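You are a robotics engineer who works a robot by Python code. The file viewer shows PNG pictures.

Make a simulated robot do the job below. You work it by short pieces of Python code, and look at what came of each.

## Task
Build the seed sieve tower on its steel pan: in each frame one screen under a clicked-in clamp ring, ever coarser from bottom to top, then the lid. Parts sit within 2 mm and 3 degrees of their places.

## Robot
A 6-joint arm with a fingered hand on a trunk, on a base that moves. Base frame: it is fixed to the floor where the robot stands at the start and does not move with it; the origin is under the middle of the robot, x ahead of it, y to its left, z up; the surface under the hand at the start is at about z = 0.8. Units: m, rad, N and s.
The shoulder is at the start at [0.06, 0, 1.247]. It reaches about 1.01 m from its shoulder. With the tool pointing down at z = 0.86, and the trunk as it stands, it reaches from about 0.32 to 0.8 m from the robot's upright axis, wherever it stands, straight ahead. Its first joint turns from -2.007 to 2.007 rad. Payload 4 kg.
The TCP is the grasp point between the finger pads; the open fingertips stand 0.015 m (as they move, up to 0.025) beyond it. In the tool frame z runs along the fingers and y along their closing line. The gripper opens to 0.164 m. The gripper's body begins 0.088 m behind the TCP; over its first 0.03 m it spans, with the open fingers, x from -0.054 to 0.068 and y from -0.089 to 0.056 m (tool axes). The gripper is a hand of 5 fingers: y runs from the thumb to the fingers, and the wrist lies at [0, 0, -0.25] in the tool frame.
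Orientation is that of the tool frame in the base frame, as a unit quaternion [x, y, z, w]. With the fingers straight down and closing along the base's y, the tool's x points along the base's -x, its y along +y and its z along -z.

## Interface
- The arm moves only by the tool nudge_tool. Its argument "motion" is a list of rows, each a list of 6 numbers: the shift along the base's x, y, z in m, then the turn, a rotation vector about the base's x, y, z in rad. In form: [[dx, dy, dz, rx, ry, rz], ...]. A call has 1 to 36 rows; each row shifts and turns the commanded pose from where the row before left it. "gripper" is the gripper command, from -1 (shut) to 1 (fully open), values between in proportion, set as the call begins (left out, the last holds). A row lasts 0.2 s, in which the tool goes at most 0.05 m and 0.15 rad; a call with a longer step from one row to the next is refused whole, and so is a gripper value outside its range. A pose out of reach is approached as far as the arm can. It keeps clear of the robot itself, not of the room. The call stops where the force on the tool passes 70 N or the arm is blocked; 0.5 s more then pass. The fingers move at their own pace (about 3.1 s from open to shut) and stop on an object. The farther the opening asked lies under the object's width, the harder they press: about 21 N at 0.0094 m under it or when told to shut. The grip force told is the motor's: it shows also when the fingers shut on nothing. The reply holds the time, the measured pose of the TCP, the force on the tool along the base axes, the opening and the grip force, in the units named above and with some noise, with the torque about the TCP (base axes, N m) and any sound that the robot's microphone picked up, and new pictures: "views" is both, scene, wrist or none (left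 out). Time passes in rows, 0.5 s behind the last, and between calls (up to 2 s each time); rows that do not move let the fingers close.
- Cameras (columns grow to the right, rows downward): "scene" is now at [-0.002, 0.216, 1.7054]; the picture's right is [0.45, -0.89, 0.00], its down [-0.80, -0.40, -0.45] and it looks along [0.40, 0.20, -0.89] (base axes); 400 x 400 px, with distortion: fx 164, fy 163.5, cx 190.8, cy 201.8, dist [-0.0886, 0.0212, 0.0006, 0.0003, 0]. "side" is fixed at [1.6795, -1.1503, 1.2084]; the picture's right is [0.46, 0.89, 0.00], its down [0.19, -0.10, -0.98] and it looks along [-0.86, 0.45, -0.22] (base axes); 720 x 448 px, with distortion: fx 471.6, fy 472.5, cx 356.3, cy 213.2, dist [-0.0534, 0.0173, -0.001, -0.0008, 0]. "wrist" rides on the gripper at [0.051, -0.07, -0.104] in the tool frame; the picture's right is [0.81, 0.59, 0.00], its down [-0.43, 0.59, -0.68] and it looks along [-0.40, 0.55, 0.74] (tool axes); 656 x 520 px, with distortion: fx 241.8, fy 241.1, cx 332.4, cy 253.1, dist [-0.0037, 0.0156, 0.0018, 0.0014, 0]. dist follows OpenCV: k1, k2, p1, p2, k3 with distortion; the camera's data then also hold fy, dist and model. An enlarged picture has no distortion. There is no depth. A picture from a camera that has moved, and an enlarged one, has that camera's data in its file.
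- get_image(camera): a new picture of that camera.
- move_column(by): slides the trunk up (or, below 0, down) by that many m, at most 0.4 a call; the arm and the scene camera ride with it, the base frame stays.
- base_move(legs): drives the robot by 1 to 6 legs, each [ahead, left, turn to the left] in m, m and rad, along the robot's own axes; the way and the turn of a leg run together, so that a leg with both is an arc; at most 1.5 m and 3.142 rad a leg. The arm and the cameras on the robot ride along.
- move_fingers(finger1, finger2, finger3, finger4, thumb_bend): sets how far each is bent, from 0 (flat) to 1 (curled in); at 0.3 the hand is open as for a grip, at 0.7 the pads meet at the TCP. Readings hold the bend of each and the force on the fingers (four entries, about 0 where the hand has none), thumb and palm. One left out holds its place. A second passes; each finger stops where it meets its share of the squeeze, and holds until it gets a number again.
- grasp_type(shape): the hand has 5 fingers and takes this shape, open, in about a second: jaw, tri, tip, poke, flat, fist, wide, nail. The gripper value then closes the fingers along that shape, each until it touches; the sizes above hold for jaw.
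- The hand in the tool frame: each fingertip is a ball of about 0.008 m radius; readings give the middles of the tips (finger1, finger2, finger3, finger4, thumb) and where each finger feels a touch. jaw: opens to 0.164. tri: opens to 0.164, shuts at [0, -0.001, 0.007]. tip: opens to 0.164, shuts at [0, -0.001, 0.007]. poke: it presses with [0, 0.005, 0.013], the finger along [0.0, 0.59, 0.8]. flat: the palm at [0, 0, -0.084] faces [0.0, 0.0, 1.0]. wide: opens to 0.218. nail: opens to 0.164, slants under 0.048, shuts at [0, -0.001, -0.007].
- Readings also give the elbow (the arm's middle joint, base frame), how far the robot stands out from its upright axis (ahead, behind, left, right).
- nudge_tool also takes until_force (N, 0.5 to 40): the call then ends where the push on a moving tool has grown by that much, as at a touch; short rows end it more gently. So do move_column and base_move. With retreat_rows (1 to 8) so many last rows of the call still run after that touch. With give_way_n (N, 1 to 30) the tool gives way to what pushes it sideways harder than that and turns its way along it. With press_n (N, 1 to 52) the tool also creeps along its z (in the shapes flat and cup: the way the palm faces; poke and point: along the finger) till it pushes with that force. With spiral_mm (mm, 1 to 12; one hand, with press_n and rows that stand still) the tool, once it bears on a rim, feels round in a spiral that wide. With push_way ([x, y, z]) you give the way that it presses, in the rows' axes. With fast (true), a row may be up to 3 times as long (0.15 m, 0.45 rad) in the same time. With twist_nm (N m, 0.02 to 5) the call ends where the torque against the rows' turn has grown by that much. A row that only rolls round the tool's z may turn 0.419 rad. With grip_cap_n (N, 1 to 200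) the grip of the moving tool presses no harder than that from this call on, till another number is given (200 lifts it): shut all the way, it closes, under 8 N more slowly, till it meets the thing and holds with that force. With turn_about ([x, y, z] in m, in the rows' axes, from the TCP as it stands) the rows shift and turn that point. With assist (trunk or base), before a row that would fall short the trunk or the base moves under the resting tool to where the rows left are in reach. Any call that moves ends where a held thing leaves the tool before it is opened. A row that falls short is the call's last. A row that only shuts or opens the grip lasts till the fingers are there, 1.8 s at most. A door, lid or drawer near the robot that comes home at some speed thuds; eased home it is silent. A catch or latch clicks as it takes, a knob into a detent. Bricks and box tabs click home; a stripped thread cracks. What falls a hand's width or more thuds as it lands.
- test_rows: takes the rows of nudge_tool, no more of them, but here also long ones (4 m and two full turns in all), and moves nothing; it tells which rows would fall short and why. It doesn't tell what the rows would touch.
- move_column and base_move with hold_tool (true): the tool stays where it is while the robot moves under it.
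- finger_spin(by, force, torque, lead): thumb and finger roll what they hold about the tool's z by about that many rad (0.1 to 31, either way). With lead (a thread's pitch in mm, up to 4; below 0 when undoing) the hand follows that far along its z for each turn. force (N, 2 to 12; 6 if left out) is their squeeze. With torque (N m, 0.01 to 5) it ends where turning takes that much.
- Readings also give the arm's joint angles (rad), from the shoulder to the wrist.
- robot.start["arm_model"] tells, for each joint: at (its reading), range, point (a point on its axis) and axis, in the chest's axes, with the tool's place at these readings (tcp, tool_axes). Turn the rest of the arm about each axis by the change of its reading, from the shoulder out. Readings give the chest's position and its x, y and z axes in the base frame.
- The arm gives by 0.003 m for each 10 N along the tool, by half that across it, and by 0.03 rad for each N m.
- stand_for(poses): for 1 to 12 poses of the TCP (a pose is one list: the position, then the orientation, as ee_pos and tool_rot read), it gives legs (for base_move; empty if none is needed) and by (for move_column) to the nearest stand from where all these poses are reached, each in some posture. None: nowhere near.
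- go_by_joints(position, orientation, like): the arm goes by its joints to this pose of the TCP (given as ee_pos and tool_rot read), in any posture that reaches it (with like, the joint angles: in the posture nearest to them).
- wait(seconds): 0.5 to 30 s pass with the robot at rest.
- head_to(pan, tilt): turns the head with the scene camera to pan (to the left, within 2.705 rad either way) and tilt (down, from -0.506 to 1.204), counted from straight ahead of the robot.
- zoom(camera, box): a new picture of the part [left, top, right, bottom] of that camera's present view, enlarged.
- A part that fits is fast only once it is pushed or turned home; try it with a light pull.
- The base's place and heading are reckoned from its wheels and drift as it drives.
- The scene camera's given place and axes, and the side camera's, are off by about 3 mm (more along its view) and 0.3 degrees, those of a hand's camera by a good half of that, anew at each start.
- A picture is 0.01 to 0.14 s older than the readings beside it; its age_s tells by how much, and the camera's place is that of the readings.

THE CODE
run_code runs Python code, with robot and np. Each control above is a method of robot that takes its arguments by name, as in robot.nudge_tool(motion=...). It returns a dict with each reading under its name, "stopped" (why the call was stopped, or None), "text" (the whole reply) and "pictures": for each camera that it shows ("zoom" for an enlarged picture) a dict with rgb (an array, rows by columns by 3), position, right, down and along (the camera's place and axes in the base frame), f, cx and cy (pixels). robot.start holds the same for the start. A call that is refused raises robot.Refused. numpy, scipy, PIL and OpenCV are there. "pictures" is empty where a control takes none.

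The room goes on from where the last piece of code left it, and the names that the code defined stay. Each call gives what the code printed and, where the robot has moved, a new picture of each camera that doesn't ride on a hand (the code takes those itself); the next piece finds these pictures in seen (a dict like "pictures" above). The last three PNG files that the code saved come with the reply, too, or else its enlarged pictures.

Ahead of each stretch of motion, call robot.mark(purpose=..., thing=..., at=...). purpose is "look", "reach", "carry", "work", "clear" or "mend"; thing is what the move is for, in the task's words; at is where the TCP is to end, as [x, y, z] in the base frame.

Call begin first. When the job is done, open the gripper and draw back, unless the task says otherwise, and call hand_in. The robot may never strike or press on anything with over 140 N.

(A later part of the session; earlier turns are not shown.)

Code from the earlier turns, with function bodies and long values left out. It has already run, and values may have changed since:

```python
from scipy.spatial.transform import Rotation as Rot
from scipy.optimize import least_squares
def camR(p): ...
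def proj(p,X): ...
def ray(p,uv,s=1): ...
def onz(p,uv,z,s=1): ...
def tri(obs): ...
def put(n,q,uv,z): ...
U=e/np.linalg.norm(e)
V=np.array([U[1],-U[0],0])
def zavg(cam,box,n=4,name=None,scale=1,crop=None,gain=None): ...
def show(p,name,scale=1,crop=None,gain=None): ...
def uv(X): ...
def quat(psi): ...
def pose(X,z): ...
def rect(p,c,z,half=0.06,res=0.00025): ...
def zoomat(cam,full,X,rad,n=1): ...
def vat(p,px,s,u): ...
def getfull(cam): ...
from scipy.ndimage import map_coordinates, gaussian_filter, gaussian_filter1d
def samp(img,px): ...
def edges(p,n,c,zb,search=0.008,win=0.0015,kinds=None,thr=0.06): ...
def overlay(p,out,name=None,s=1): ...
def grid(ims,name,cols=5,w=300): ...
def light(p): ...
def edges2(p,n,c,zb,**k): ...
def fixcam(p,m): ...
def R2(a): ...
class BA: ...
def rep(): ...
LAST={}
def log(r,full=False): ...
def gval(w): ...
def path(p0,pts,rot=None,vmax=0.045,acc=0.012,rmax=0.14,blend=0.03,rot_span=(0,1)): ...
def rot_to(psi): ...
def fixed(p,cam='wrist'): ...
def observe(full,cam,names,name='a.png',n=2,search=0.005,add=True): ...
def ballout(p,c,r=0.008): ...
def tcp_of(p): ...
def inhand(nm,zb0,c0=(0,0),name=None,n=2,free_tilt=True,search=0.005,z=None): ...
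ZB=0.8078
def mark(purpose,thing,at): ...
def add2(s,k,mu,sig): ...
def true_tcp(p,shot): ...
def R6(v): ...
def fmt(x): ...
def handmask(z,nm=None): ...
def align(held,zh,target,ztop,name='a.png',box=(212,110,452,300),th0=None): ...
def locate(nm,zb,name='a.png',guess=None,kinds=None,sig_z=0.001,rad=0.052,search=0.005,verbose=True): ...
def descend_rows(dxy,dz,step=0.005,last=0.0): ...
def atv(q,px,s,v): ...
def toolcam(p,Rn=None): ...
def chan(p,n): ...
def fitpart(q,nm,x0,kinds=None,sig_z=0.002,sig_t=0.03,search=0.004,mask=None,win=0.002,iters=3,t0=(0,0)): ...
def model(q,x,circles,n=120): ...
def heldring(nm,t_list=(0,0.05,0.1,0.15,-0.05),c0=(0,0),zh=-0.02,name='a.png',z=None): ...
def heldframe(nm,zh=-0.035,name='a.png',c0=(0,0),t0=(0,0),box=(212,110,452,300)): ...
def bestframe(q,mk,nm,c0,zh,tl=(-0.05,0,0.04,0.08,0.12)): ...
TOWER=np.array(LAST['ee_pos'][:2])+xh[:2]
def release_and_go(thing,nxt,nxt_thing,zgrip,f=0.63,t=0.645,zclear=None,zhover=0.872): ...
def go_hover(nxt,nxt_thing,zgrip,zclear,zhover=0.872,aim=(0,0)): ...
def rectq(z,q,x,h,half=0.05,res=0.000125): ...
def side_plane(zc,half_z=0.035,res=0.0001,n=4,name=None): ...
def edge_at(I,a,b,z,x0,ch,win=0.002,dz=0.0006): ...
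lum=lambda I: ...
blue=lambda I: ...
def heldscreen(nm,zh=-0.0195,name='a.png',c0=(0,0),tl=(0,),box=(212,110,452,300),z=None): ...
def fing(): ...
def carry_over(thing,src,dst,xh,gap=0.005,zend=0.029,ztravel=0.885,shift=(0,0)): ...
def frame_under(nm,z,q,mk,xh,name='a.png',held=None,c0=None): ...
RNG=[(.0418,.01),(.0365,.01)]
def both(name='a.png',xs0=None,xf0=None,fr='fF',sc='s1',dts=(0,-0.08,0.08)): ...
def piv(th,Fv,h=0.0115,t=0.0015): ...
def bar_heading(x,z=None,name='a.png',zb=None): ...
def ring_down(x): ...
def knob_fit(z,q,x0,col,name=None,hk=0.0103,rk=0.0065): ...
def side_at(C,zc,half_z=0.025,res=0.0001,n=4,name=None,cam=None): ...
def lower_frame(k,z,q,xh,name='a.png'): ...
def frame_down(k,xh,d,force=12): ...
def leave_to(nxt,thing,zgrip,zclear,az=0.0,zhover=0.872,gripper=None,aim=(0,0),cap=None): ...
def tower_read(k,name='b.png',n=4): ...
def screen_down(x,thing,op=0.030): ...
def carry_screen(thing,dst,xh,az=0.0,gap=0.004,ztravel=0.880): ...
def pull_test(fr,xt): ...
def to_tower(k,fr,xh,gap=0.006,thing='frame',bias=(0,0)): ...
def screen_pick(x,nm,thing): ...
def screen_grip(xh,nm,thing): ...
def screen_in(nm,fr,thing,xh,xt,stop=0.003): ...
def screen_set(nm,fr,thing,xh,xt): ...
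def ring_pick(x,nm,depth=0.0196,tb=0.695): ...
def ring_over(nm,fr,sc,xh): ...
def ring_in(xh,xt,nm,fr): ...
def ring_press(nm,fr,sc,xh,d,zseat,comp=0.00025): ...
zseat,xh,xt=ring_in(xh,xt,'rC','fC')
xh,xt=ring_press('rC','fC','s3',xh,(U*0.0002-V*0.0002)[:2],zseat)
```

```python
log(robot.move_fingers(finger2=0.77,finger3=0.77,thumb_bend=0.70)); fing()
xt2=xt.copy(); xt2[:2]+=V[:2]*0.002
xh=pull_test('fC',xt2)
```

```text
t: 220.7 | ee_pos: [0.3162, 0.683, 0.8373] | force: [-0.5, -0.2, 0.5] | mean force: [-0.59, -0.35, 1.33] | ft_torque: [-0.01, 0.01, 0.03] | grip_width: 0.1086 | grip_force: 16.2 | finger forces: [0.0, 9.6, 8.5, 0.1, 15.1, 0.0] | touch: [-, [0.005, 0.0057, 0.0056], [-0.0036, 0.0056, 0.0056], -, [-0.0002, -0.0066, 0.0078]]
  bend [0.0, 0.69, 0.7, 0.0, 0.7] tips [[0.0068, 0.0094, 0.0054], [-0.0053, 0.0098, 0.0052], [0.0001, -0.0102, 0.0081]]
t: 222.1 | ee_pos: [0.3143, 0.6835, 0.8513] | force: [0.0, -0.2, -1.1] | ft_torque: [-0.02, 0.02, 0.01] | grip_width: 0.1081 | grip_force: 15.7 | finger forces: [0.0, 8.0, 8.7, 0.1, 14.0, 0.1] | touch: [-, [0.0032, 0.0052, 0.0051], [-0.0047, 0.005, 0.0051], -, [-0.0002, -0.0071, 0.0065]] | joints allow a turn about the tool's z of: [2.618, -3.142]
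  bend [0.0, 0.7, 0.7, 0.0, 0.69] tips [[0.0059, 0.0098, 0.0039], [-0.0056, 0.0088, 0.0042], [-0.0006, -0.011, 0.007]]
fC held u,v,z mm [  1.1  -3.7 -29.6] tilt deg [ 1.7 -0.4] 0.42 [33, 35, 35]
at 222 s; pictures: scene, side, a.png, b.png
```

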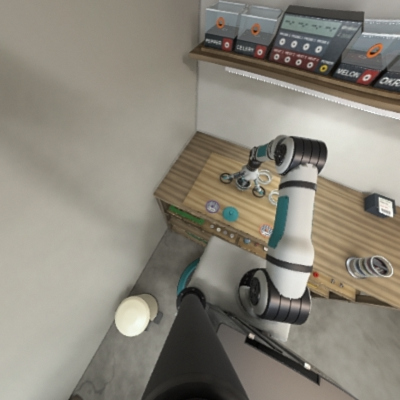

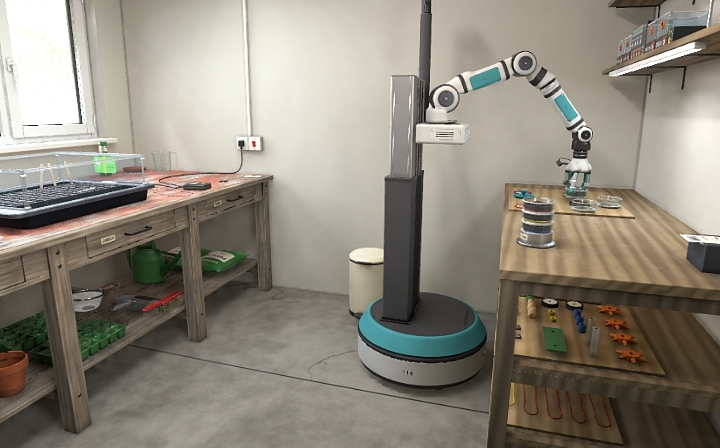

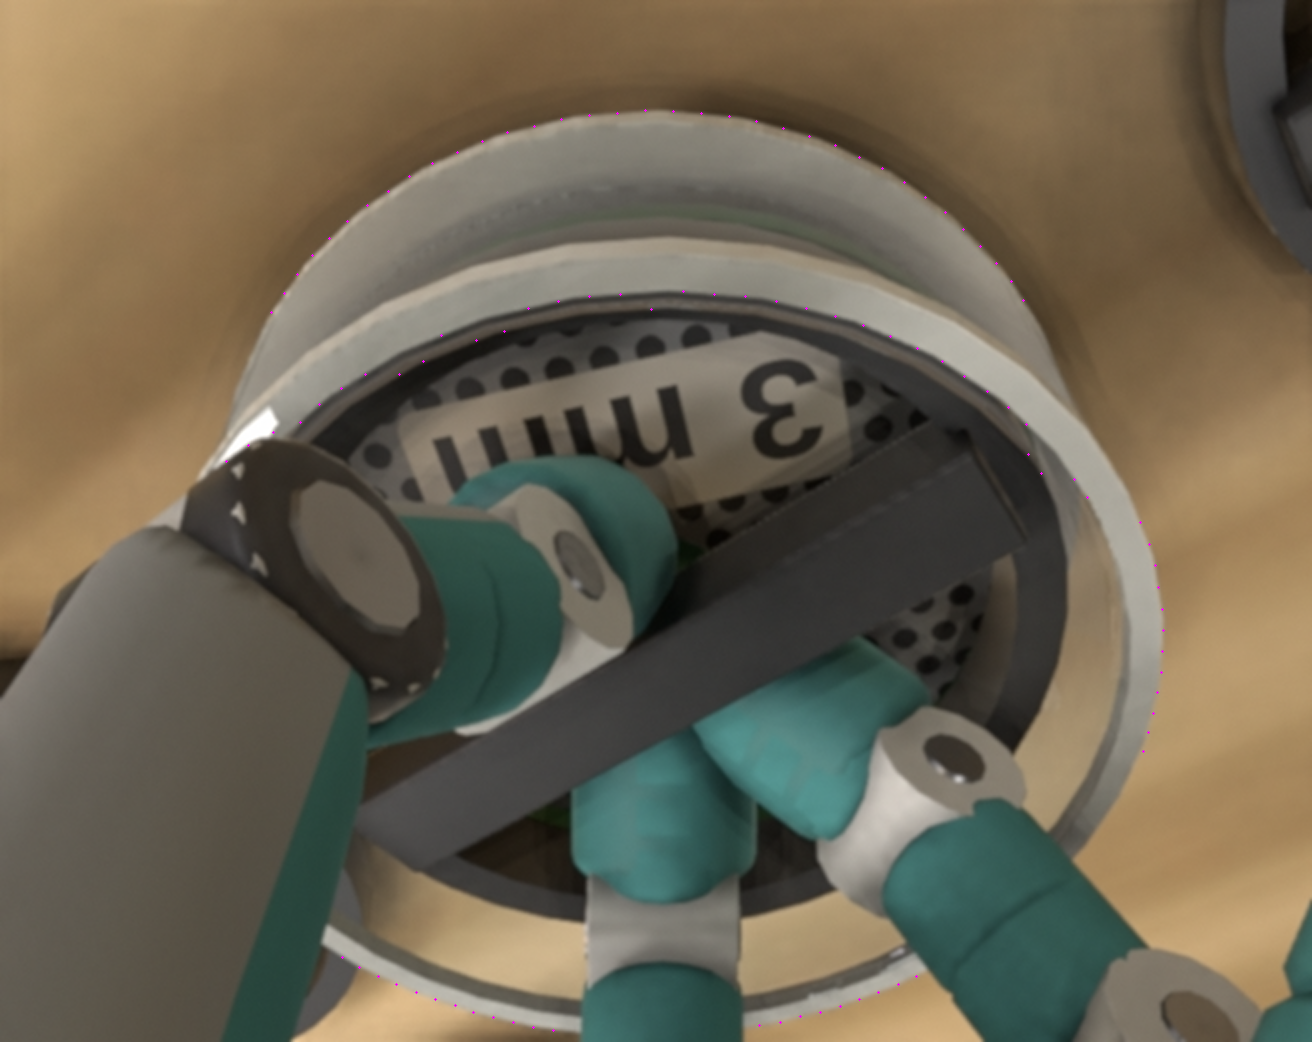

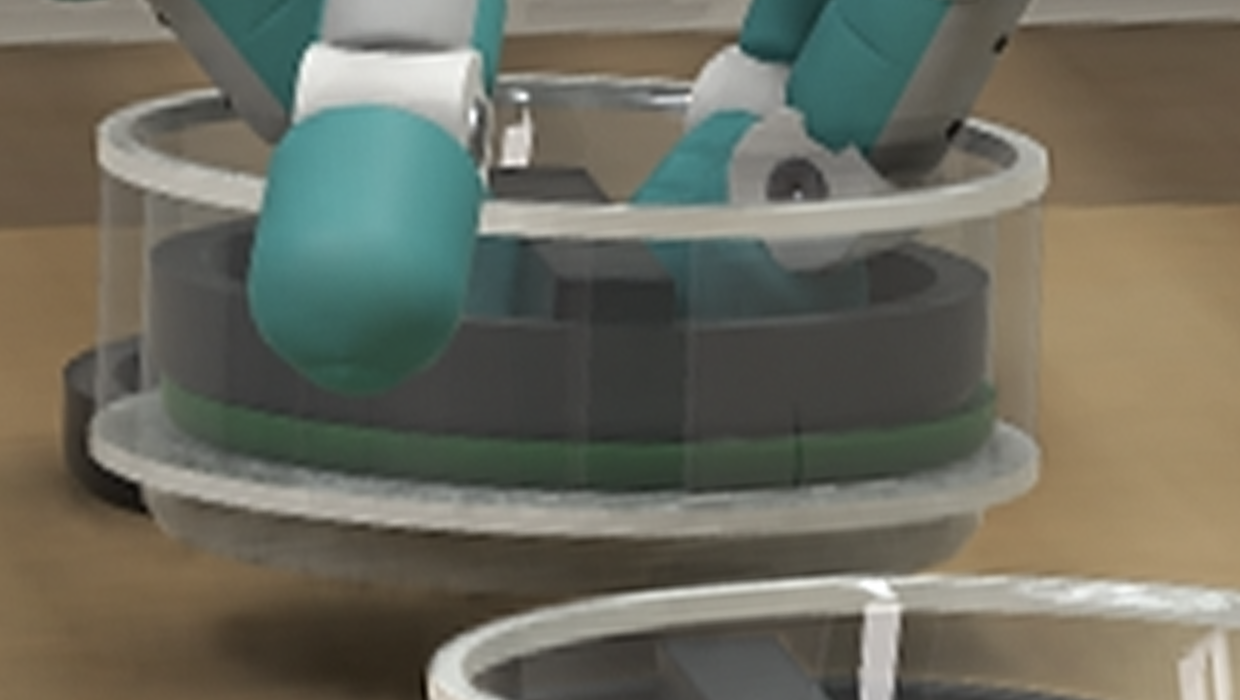

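```python
xh,xt=to_tower(4,'fC',xh,bias=(U*0.0028-V*0.0008)[:2])
```

```text
25 every row is in reach
t: 227.6 | ee_pos: [0.7014, 0.0095, 0.9642] | force: [-0.1, 0.1, -0.7] | ft_torque: [0.0, 0.0, 0.01] | grip_width: 0.1087 | grip_force: 12.8 | finger forces: [0.0, 6.5, 7.5, 0.0, 12.3, 0.0] | touch: [-, [0.0037, 0.0067, 0.0047], [-0.003, 0.0064, 0.0039], -, [-0.0009, -0.0072, 0.0069]] | joints allow a turn about the tool's z of: [3.84, -1.92]
  bend [0.0, 0.7, 0.7, 0.0, 0.69] tips [[0.0051, 0.0085, 0.0037], [-0.0046, 0.0074, 0.0041], [0.0005, -0.0086, 0.0056]]
fC held u,v,z mm [  1.5  -4.  -29.2] tilt deg [5.6 0.1] 0.55 [18, 38, 37]
   u,v,z mm [ -4.2   1.4 -74.1] tilt deg [0. 0.] 1.7 [28] d uv mm [-5.7  5.4] gap 6.9
   u,v,z mm [  1.3  -3.6 -73.6] tilt deg [0. 0.] 0.59 [34, 30] d uv mm [-0.3  0.4] gap 6.4
   u,v,z mm [  1.3  -3.6 -73.6] tilt deg [0. 0.] 0.59 [34, 30] d uv mm [-0.3  0.4] gap 6.4
at 228 s; pictures: scene, side, a.png, b.png
```

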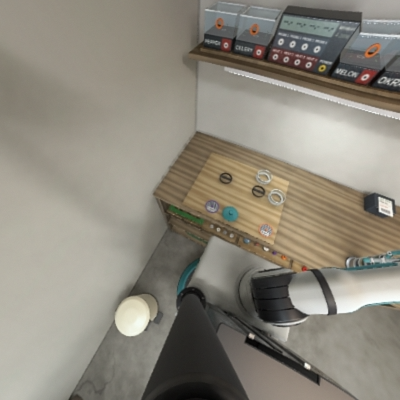

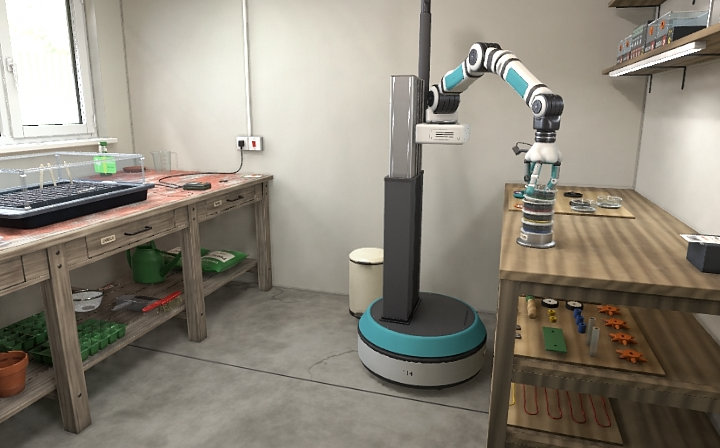

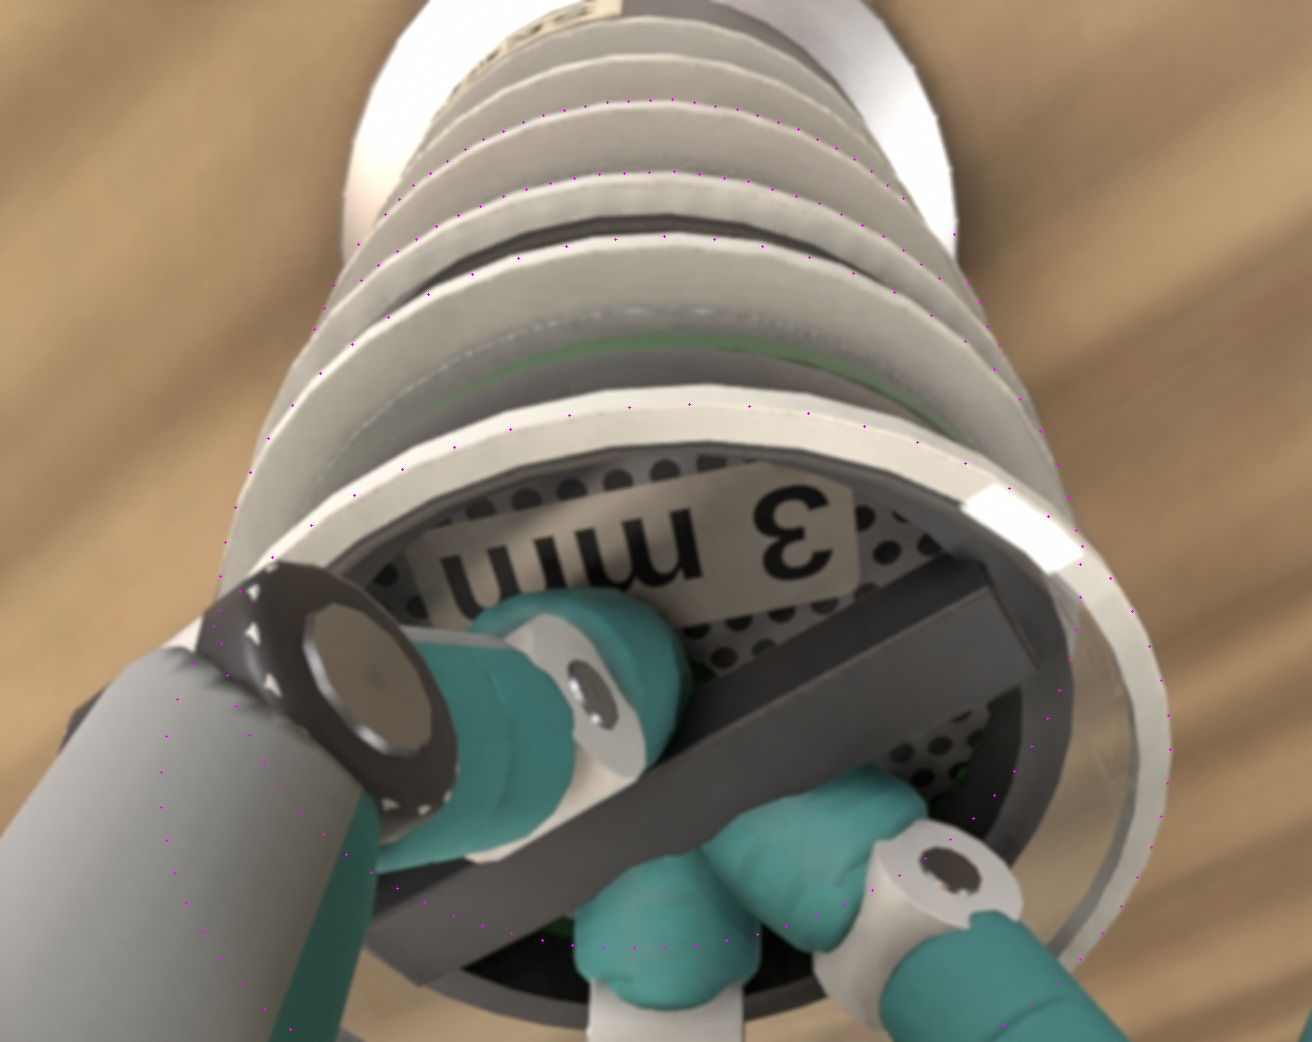

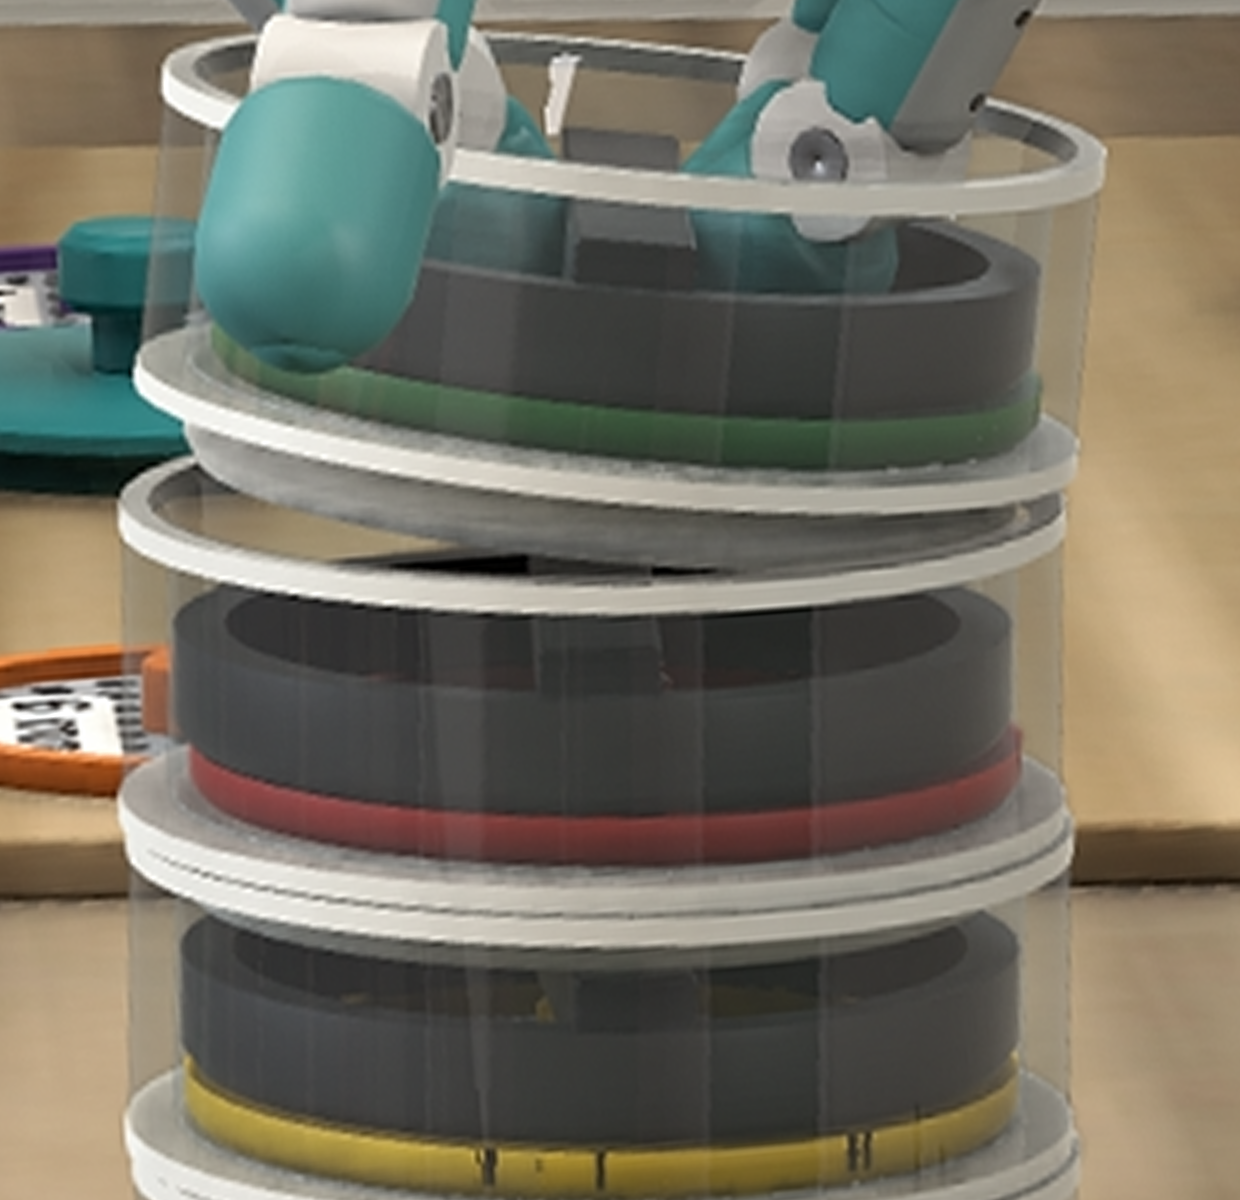

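```python
def frame_down(k,xh,dflange,force=5,keep=0.3):
    """dflange: the shift wanted for the held frame's flange centre"""
    T=np.array(LAST['ee_pos']); rv=-np.r_[xh[3:],0]; a=np.linalg.norm(rv)
    rv=rv*max(0,1-np.radians(keep)/max(a,1e-6)) if a>np.radians(1.0) else rv*0
    fl=xh[:3]+Rot.from_rotvec([xh[3],xh[4],0]).apply([0,0,0.008]); fl2=Rot.from_rotvec(rv).apply(fl)
    d=np.array(dflange)+(fl-fl2)[:2]; zend=0.838+0.030*(k-1)-fl2[2]+0.001
    mark('carry','frame',[*(T[:2]+d),zend])
    rows=[[float(v) for v in np.r_[d*0.6,-0.001,rv*0.6]],[float(v) for v in np.r_[d*0.4,-0.002,rv*0.4]]]
    rem=zend-T[2]+0.003+0.002; n=int(np.ceil(-rem/0.004))
    rows+=[R6([0,0,rem/n])]*n+[R6([0,0,-0.0012])]*7
    log(robot.nudge_tool(motion=rows,until_force=force)); fing(); print('expected z',round(zend,4))
frame_down(4,xh,(-U*0.0002-V*0.0008)[:2])
I,a,b=tower_read(4)
```

```text
t: 229.3 | ee_pos: [0.7003, 0.0057, 0.959] | force: [0.7, -0.4, 3.0] | ft_torque: [-0.08, 0.09, -0.02] | grip_width: 0.1088 | grip_force: 11.9 | finger forces: [0.0, 4.4, 6.5, 0.0, 13.2, 0.0] | touch: [-, [0.0027, 0.0065, 0.0052], [-0.0025, 0.0068, 0.0047], -, [-0.0002, -0.0104, 0.0143]] | joints allow a turn about the tool's z of: [4.014, -1.92] | stopped in row 6: the force on the tool changed by as much as was asked; the commanded pose now lies on the row's line, as far along as the tool got
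  bend [0.0, 0.7, 0.71, 0.0, 0.7] tips [[0.0052, 0.0078, 0.0036], [-0.0041, 0.0074, 0.0039], [-0.0002, -0.0097, 0.0086]]
expected z 0.9505
[('pan', np.float64(-0.9), np.float64(93.9)), ('f1', np.float64(-1.4), np.float64(94.9)), ('f2', np.float64(-1.45), np.float64(95.0)), ('f3', np.float64(-1.95), np.float64(94.4)), ('f4', np.float64(-1.3), np.float64(92.1)), ('top rim', np.float64(-0.45), np.float64(89.6))]
at 229 s; pictures: scene, side, b.png
```

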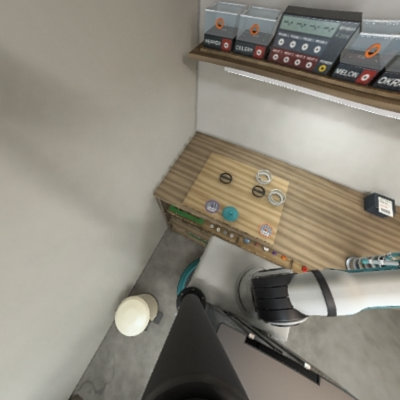

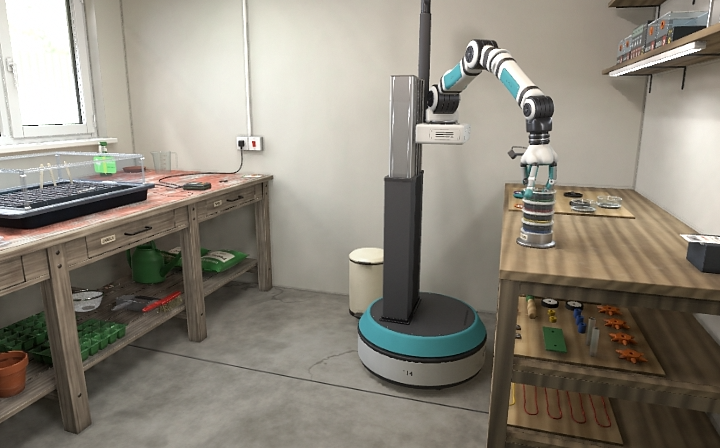

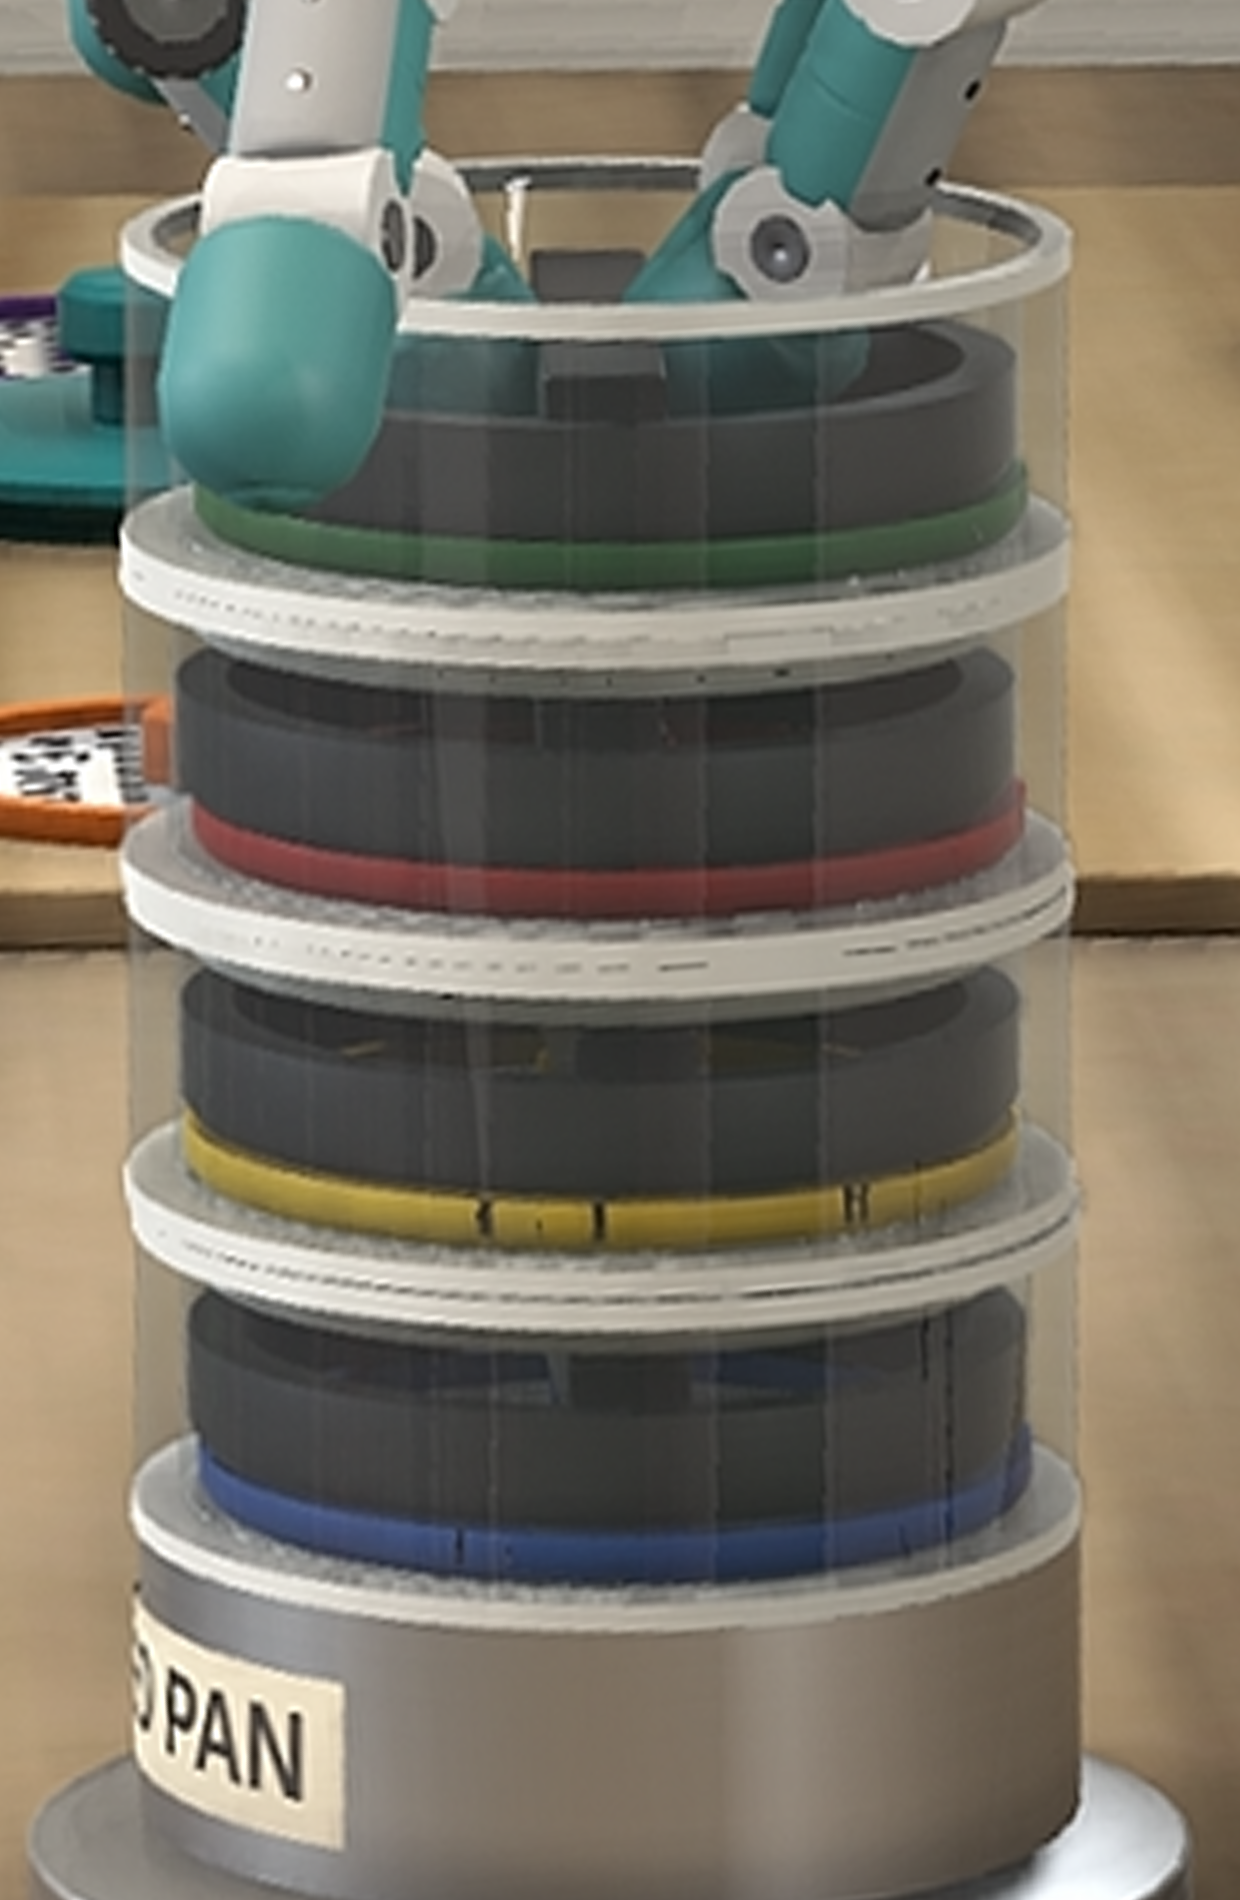

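```python
ZK=lambda k:0.830+0.032*(k-1)
def tower_wrist(k,name='a.png',box=(232,70,432,228),top=True):
    """each frame's rim band, near side, in the wrist picture: offsets in u,v against the pan's rim"""
    z=zavg('wrist',box,3); q=toolcam(z); T=np.array(LAST['ee_pos']); I=gaussian_filter(z['rgb'].astype(float).mean(2),0.8)
    hm=handmask(z); out=[]; ov=[]
    c0=np.array(TOWER)-T[:2]; th=np.radians(np.arange(0,360,2.0)); E=np.c_[np.cos(th),np.sin(th),0*th]; t=np.arange(-0.004,0.004,0.0001)
    for j in range(0,k+1):
        zz=(ZK(1)+0.006 if j==0 else ZK(j)+0.0353)-T[2]; c=c0.copy()
        for it in range(3):
            o=np.r_[c,zz]; X=o+0.047*E; d=X-q['position']; d/=np.linalg.norm(d,axis=1)[:,None]; m=(d*E).sum(1)<-0.0
            e=E[m]; tt=t if it==0 else t[25:56]
            px=proj(q,(o+(0.047+tt)[None,:,None]*e[:,None,:]).reshape(-1,3)); pr=samp(I,px).reshape(len(e),-1)
            g=-gaussian_filter1d(pr,2.5,axis=1,order=1,mode='nearest'); kk=g.argmax(1); r=tt[kk]
            P=proj(q,o+(0.047+r)[:,None]*e); ok=hm(P)&(kk>0)&(kk<len(tt)-1)
            s=least_squares(lambda x:(r[ok]-e[ok,:2]@x)/0.0002,[0,0],loss='cauchy'); c=c+s.x
        out.append(c); ov.append(('',P[ok])); 
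        res=np.median(np.abs(s.fun))
        lat=np.cross([0,0,1],np.r_[c-q['position'][:2],0]); lat=lat[:2]/np.linalg.norm(lat)
        print('flange 1' if j==0 else 'rim %d'%j,np.round(1000*np.array([(c-out[0])@U[:2],(c-out[0])@V[:2]]),2),'lateral',round(1000*(c-out[0])@lat,2),'lat dir uv',np.round([lat@U[:2],lat@V[:2]],2),ok.sum(),round(res,2))
    overlay(z,ov,name,2); return np.array(out)+T[:2]
cs=tower_wrist(3)
```

```text
flange 1 [0. 0.] lateral 0.0 lat dir uv [0.85 0.52] 57 0.44
rim 1 [ 0.07 -0.35] lateral -0.12 lat dir uv [0.85 0.52] 57 0.95
rim 2 [ 0.63 -0.71] lateral 0.18 lat dir uv [0.86 0.52] 59 0.52
rim 3 [ 0.17 -1.22] lateral -0.49 lat dir uv [0.85 0.52] 59 0.48
at 229 s; pictures: a.png
```

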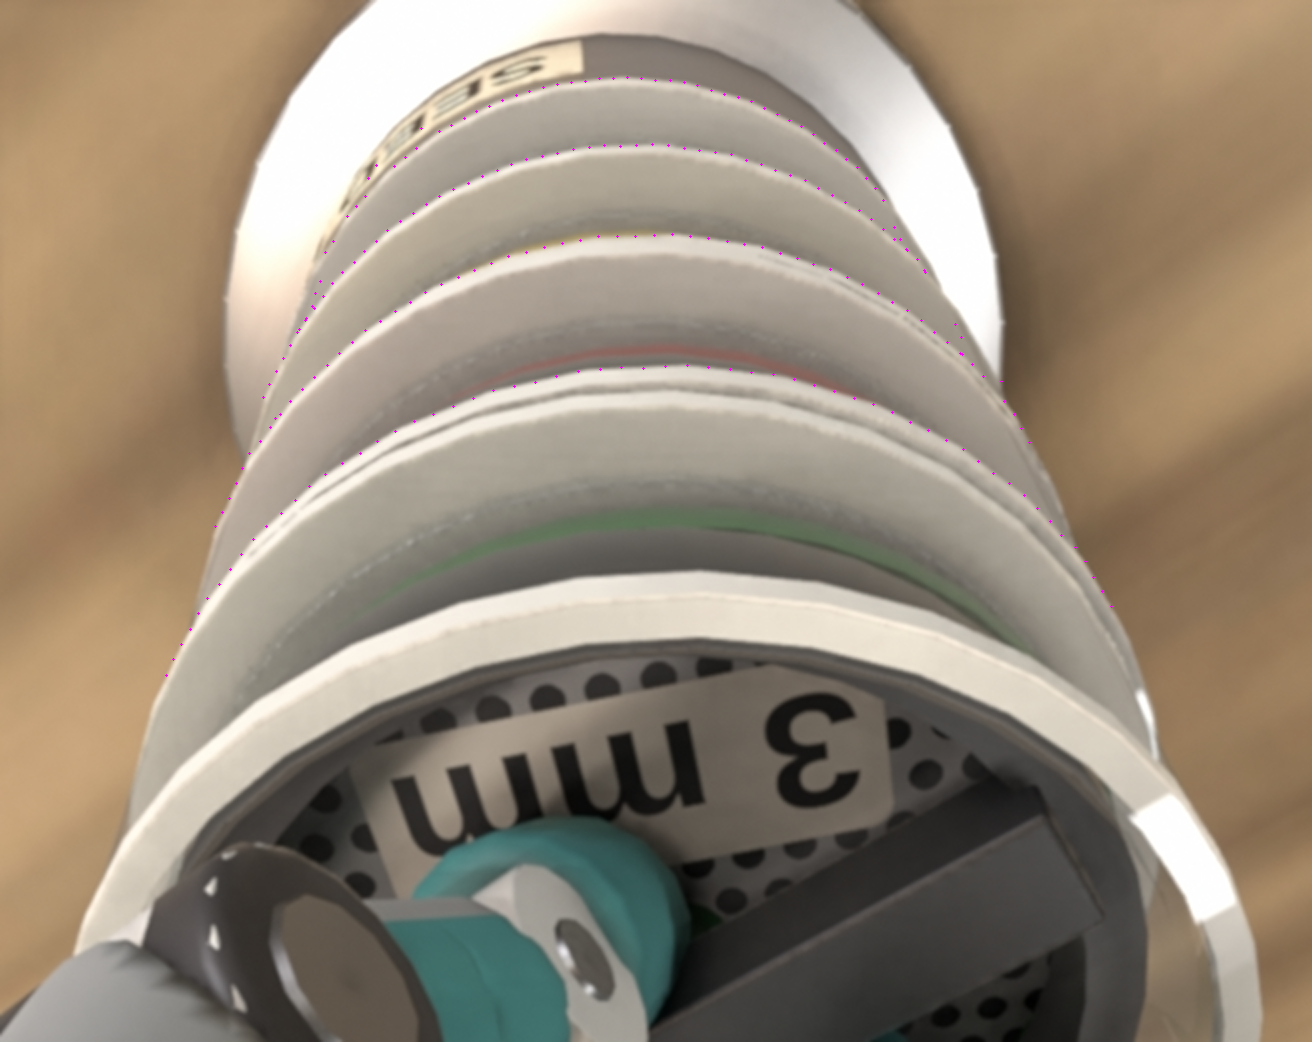

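```python
cs=tower_wrist(4,box=(212,70,452,260))
T=np.array(LAST['ee_pos']); mark('clear','frame',T+[0,0,0.03])
log(robot.move_fingers(finger2=0.672,finger3=0.672,thumb_bend=0.668)); fing()
I,a,b=tower_read(4)
cs=tower_wrist(4,box=(212,70,452,260))
```

```text
flange 1 [0. 0.] lateral 0.0 lat dir uv [0.85 0.52] 56 0.48
rim 1 [ 0.01 -0.39] lateral -0.2 lat dir uv [0.85 0.52] 56 0.62
rim 2 [ 0.57 -0.75] lateral 0.1 lat dir uv [0.86 0.52] 59 0.5
rim 3 [ 0.14 -1.23] lateral -0.52 lat dir uv [0.85 0.52] 59 0.52
rim 4 [-1.09 -1.08] lateral -1.5 lat dir uv [0.85 0.53] 59 0.45
t: 230.5 | ee_pos: [0.7002, 0.0064, 0.9599] | force: [0.2, -1.5, 5.8] | mean force: [-0.04, 0.13, 4.11] | ft_torque: [-0.06, 0.05, -0.01] | grip_width: 0.1074 | grip_force: 2.8 | finger forces: [0.0, 0.4, 0.3, 0.0, 4.6, 0.0] | touch: [-, [0.0099, 0.0063, 0.0023], [-0.0082, 0.0055, 0.0032], -, [0.0019, -0.0172, 0.0173]]
  bend [0.0, 0.68, 0.68, 0.0, 0.68] tips [[0.009, 0.0126, 0.0041], [-0.008, 0.0121, 0.0036], [0.0, -0.0148, 0.0075]]
[('pan', np.float64(-0.9), np.float64(93.9)), ('f1', np.float64(-1.4), np.float64(94.9)), ('f2', np.float64(-1.45), np.float64(95.0)), ('f3', np.float64(-2.0), np.float64(94.5)), ('f4', np.float64(-1.7), np.float64(92.5)), ('top rim', np.float64(-2.15), np.float64(93.0))]
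flange 1 [0. 0.] lateral 0.0 lat dir uv [0.86 0.52] 56 0.49
rim 1 [ 0.04 -0.46] lateral -0.2 lat dir uv [0.86 0.52] 57 0.62
rim 2 [ 0.64 -0.8 ] lateral 0.14 lat dir uv [0.86 0.51] 60 0.5
rim 3 [ 0.16 -1.42] lateral -0.61 lat dir uv [0.85 0.52] 60 0.49
rim 4 [-0.98 -1.52] lateral -1.64 lat dir uv [0.85 0.53] 57 0.49
at 230 s; pictures: scene, side, b.png, a.png
```

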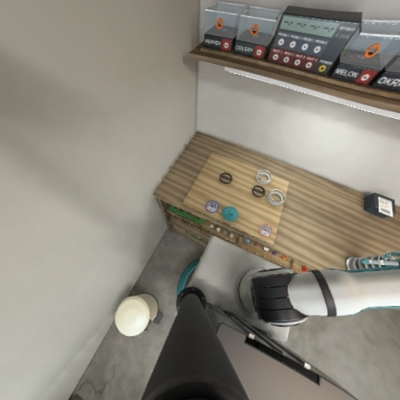

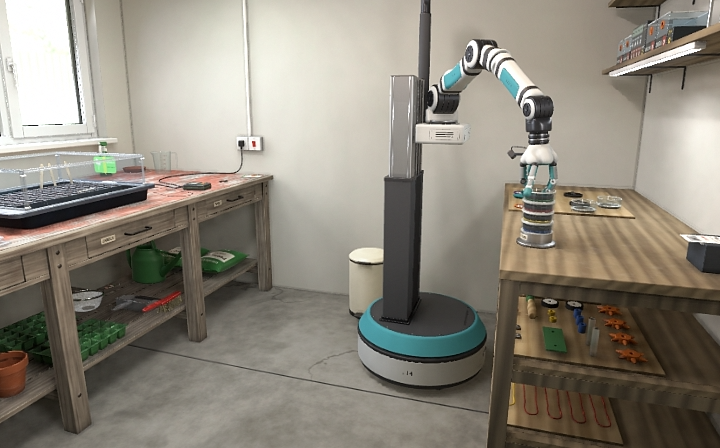

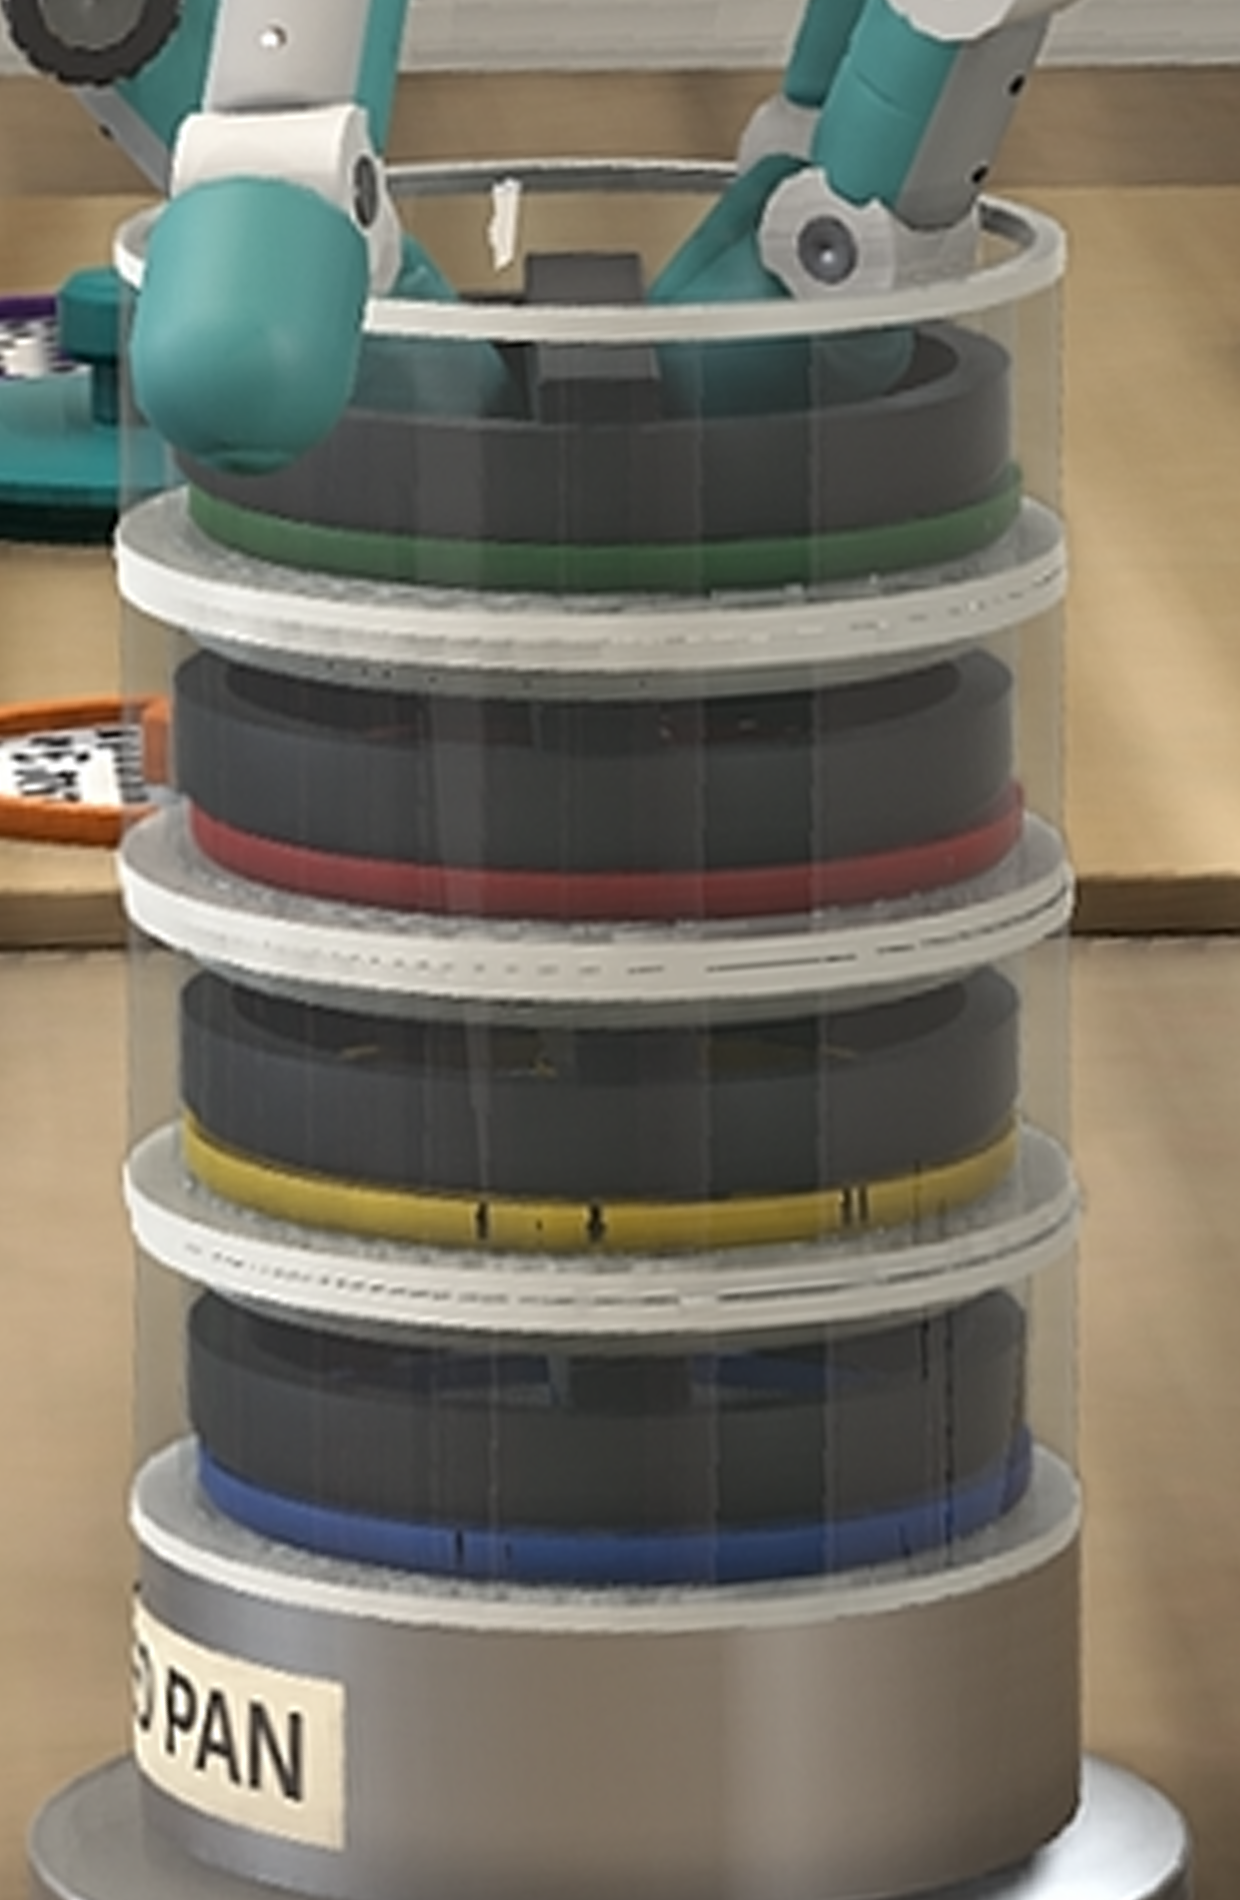

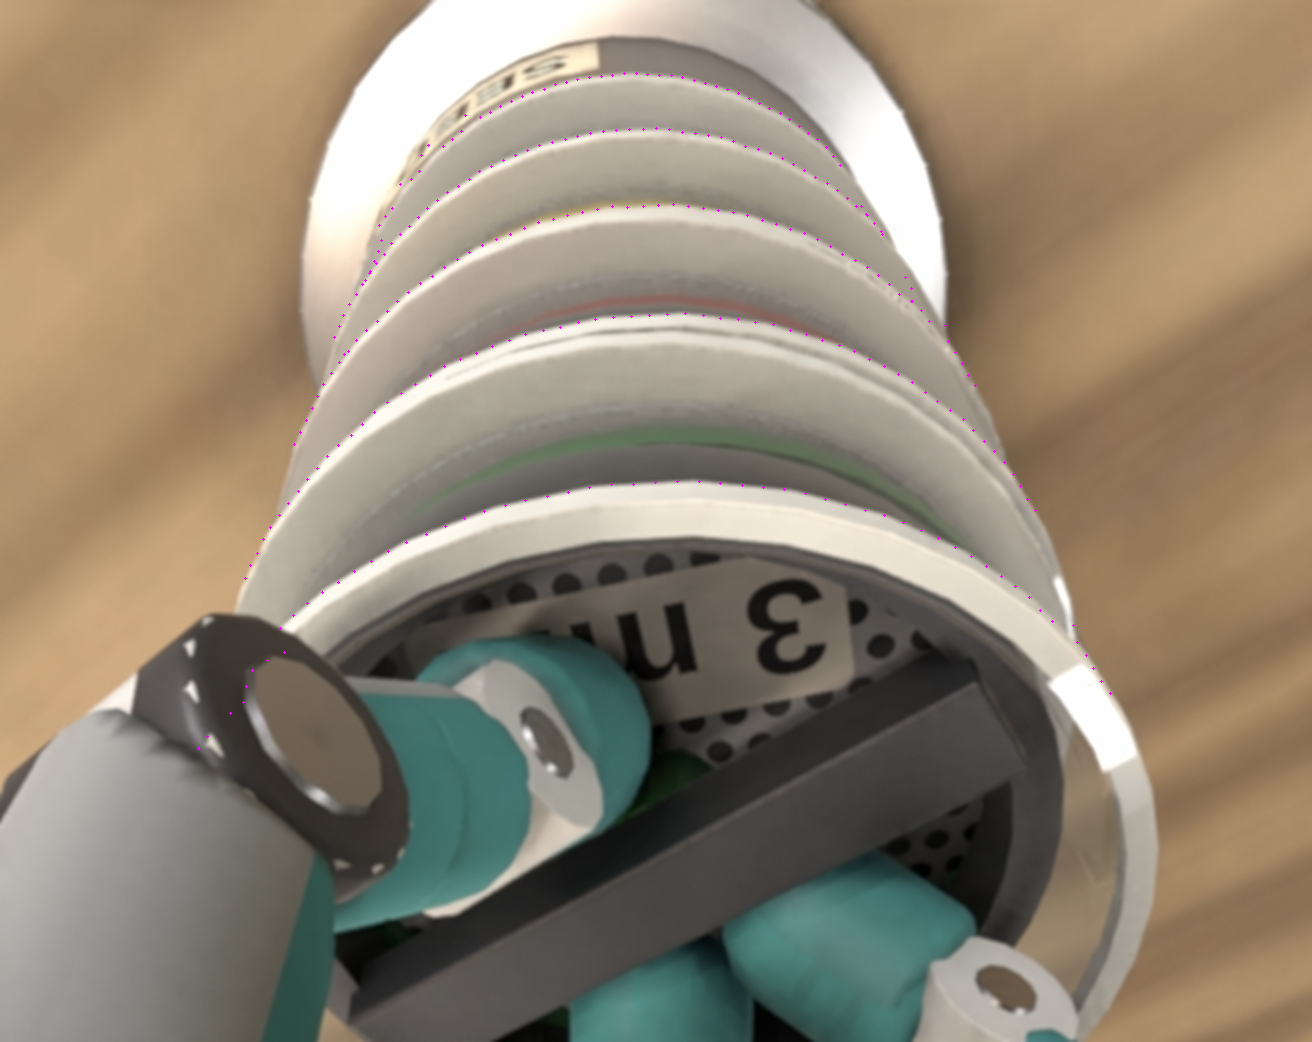

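```python
T=np.array(LAST['ee_pos']); dd=U*0.0014+V*0.0016
mark('mend','frame',T+dd)
log(robot.nudge_tool(motion=[R6(dd*0.5+[0,0,0.0003]),R6(dd*0.5+[0,0,0.0003])])); fing()
I,a,b=tower_read(4)
cs=tower_wrist(4,box=(212,70,452,260))
```

```text
t: 231.5 | ee_pos: [0.6997, 0.0069, 0.9609] | force: [1.0, 0.0, 2.7] | ft_torque: [-0.02, 0.02, 0.01] | grip_width: 0.1068 | grip_force: 2.0 | finger forces: [0.0, 0.0, 0.0, 0.1, 3.8, 0.1] | touch: [-, -, -, -, [0.001, -0.0227, 0.0177]] | joints allow a turn about the tool's z of: [4.014, -1.92] | stopped in row 2: the held thing left the tool; the commanded pose is now the measured one
  bend [0.0, 0.68, 0.68, 0.0, 0.66] tips [[0.009, 0.0126, 0.0041], [-0.008, 0.0121, 0.0036], [-0.0004, -0.0216, 0.0085]]
[('pan', np.float64(-0.9), np.float64(93.9)), ('f1', np.float64(-1.4), np.float64(94.9)), ('f2', np.float64(-1.8), np.float64(94.5)), ('f3', np.float64(-2.1), np.float64(94.5)), ('f4', np.float64(-1.65), np.float64(92.4)), ('top rim', np.float64(-1.8), np.float64(91.7))]
flange 1 [0. 0.] lateral 0.0 lat dir uv [0.85 0.53] 57 0.47
rim 1 [-0.02 -0.52] lateral -0.29 lat dir uv [0.85 0.53] 56 0.93
rim 2 [ 0.63 -0.8 ] lateral 0.12 lat dir uv [0.85 0.53] 59 0.53
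rim 3 [ 0.3  -1.21] lateral -0.39 lat dir uv [0.85 0.53] 59 0.49
rim 4 [-0.79 -1.65] lateral -1.56 lat dir uv [0.84 0.54] 58 0.5
at 232 s; pictures: scene, side, b.png, a.png
```

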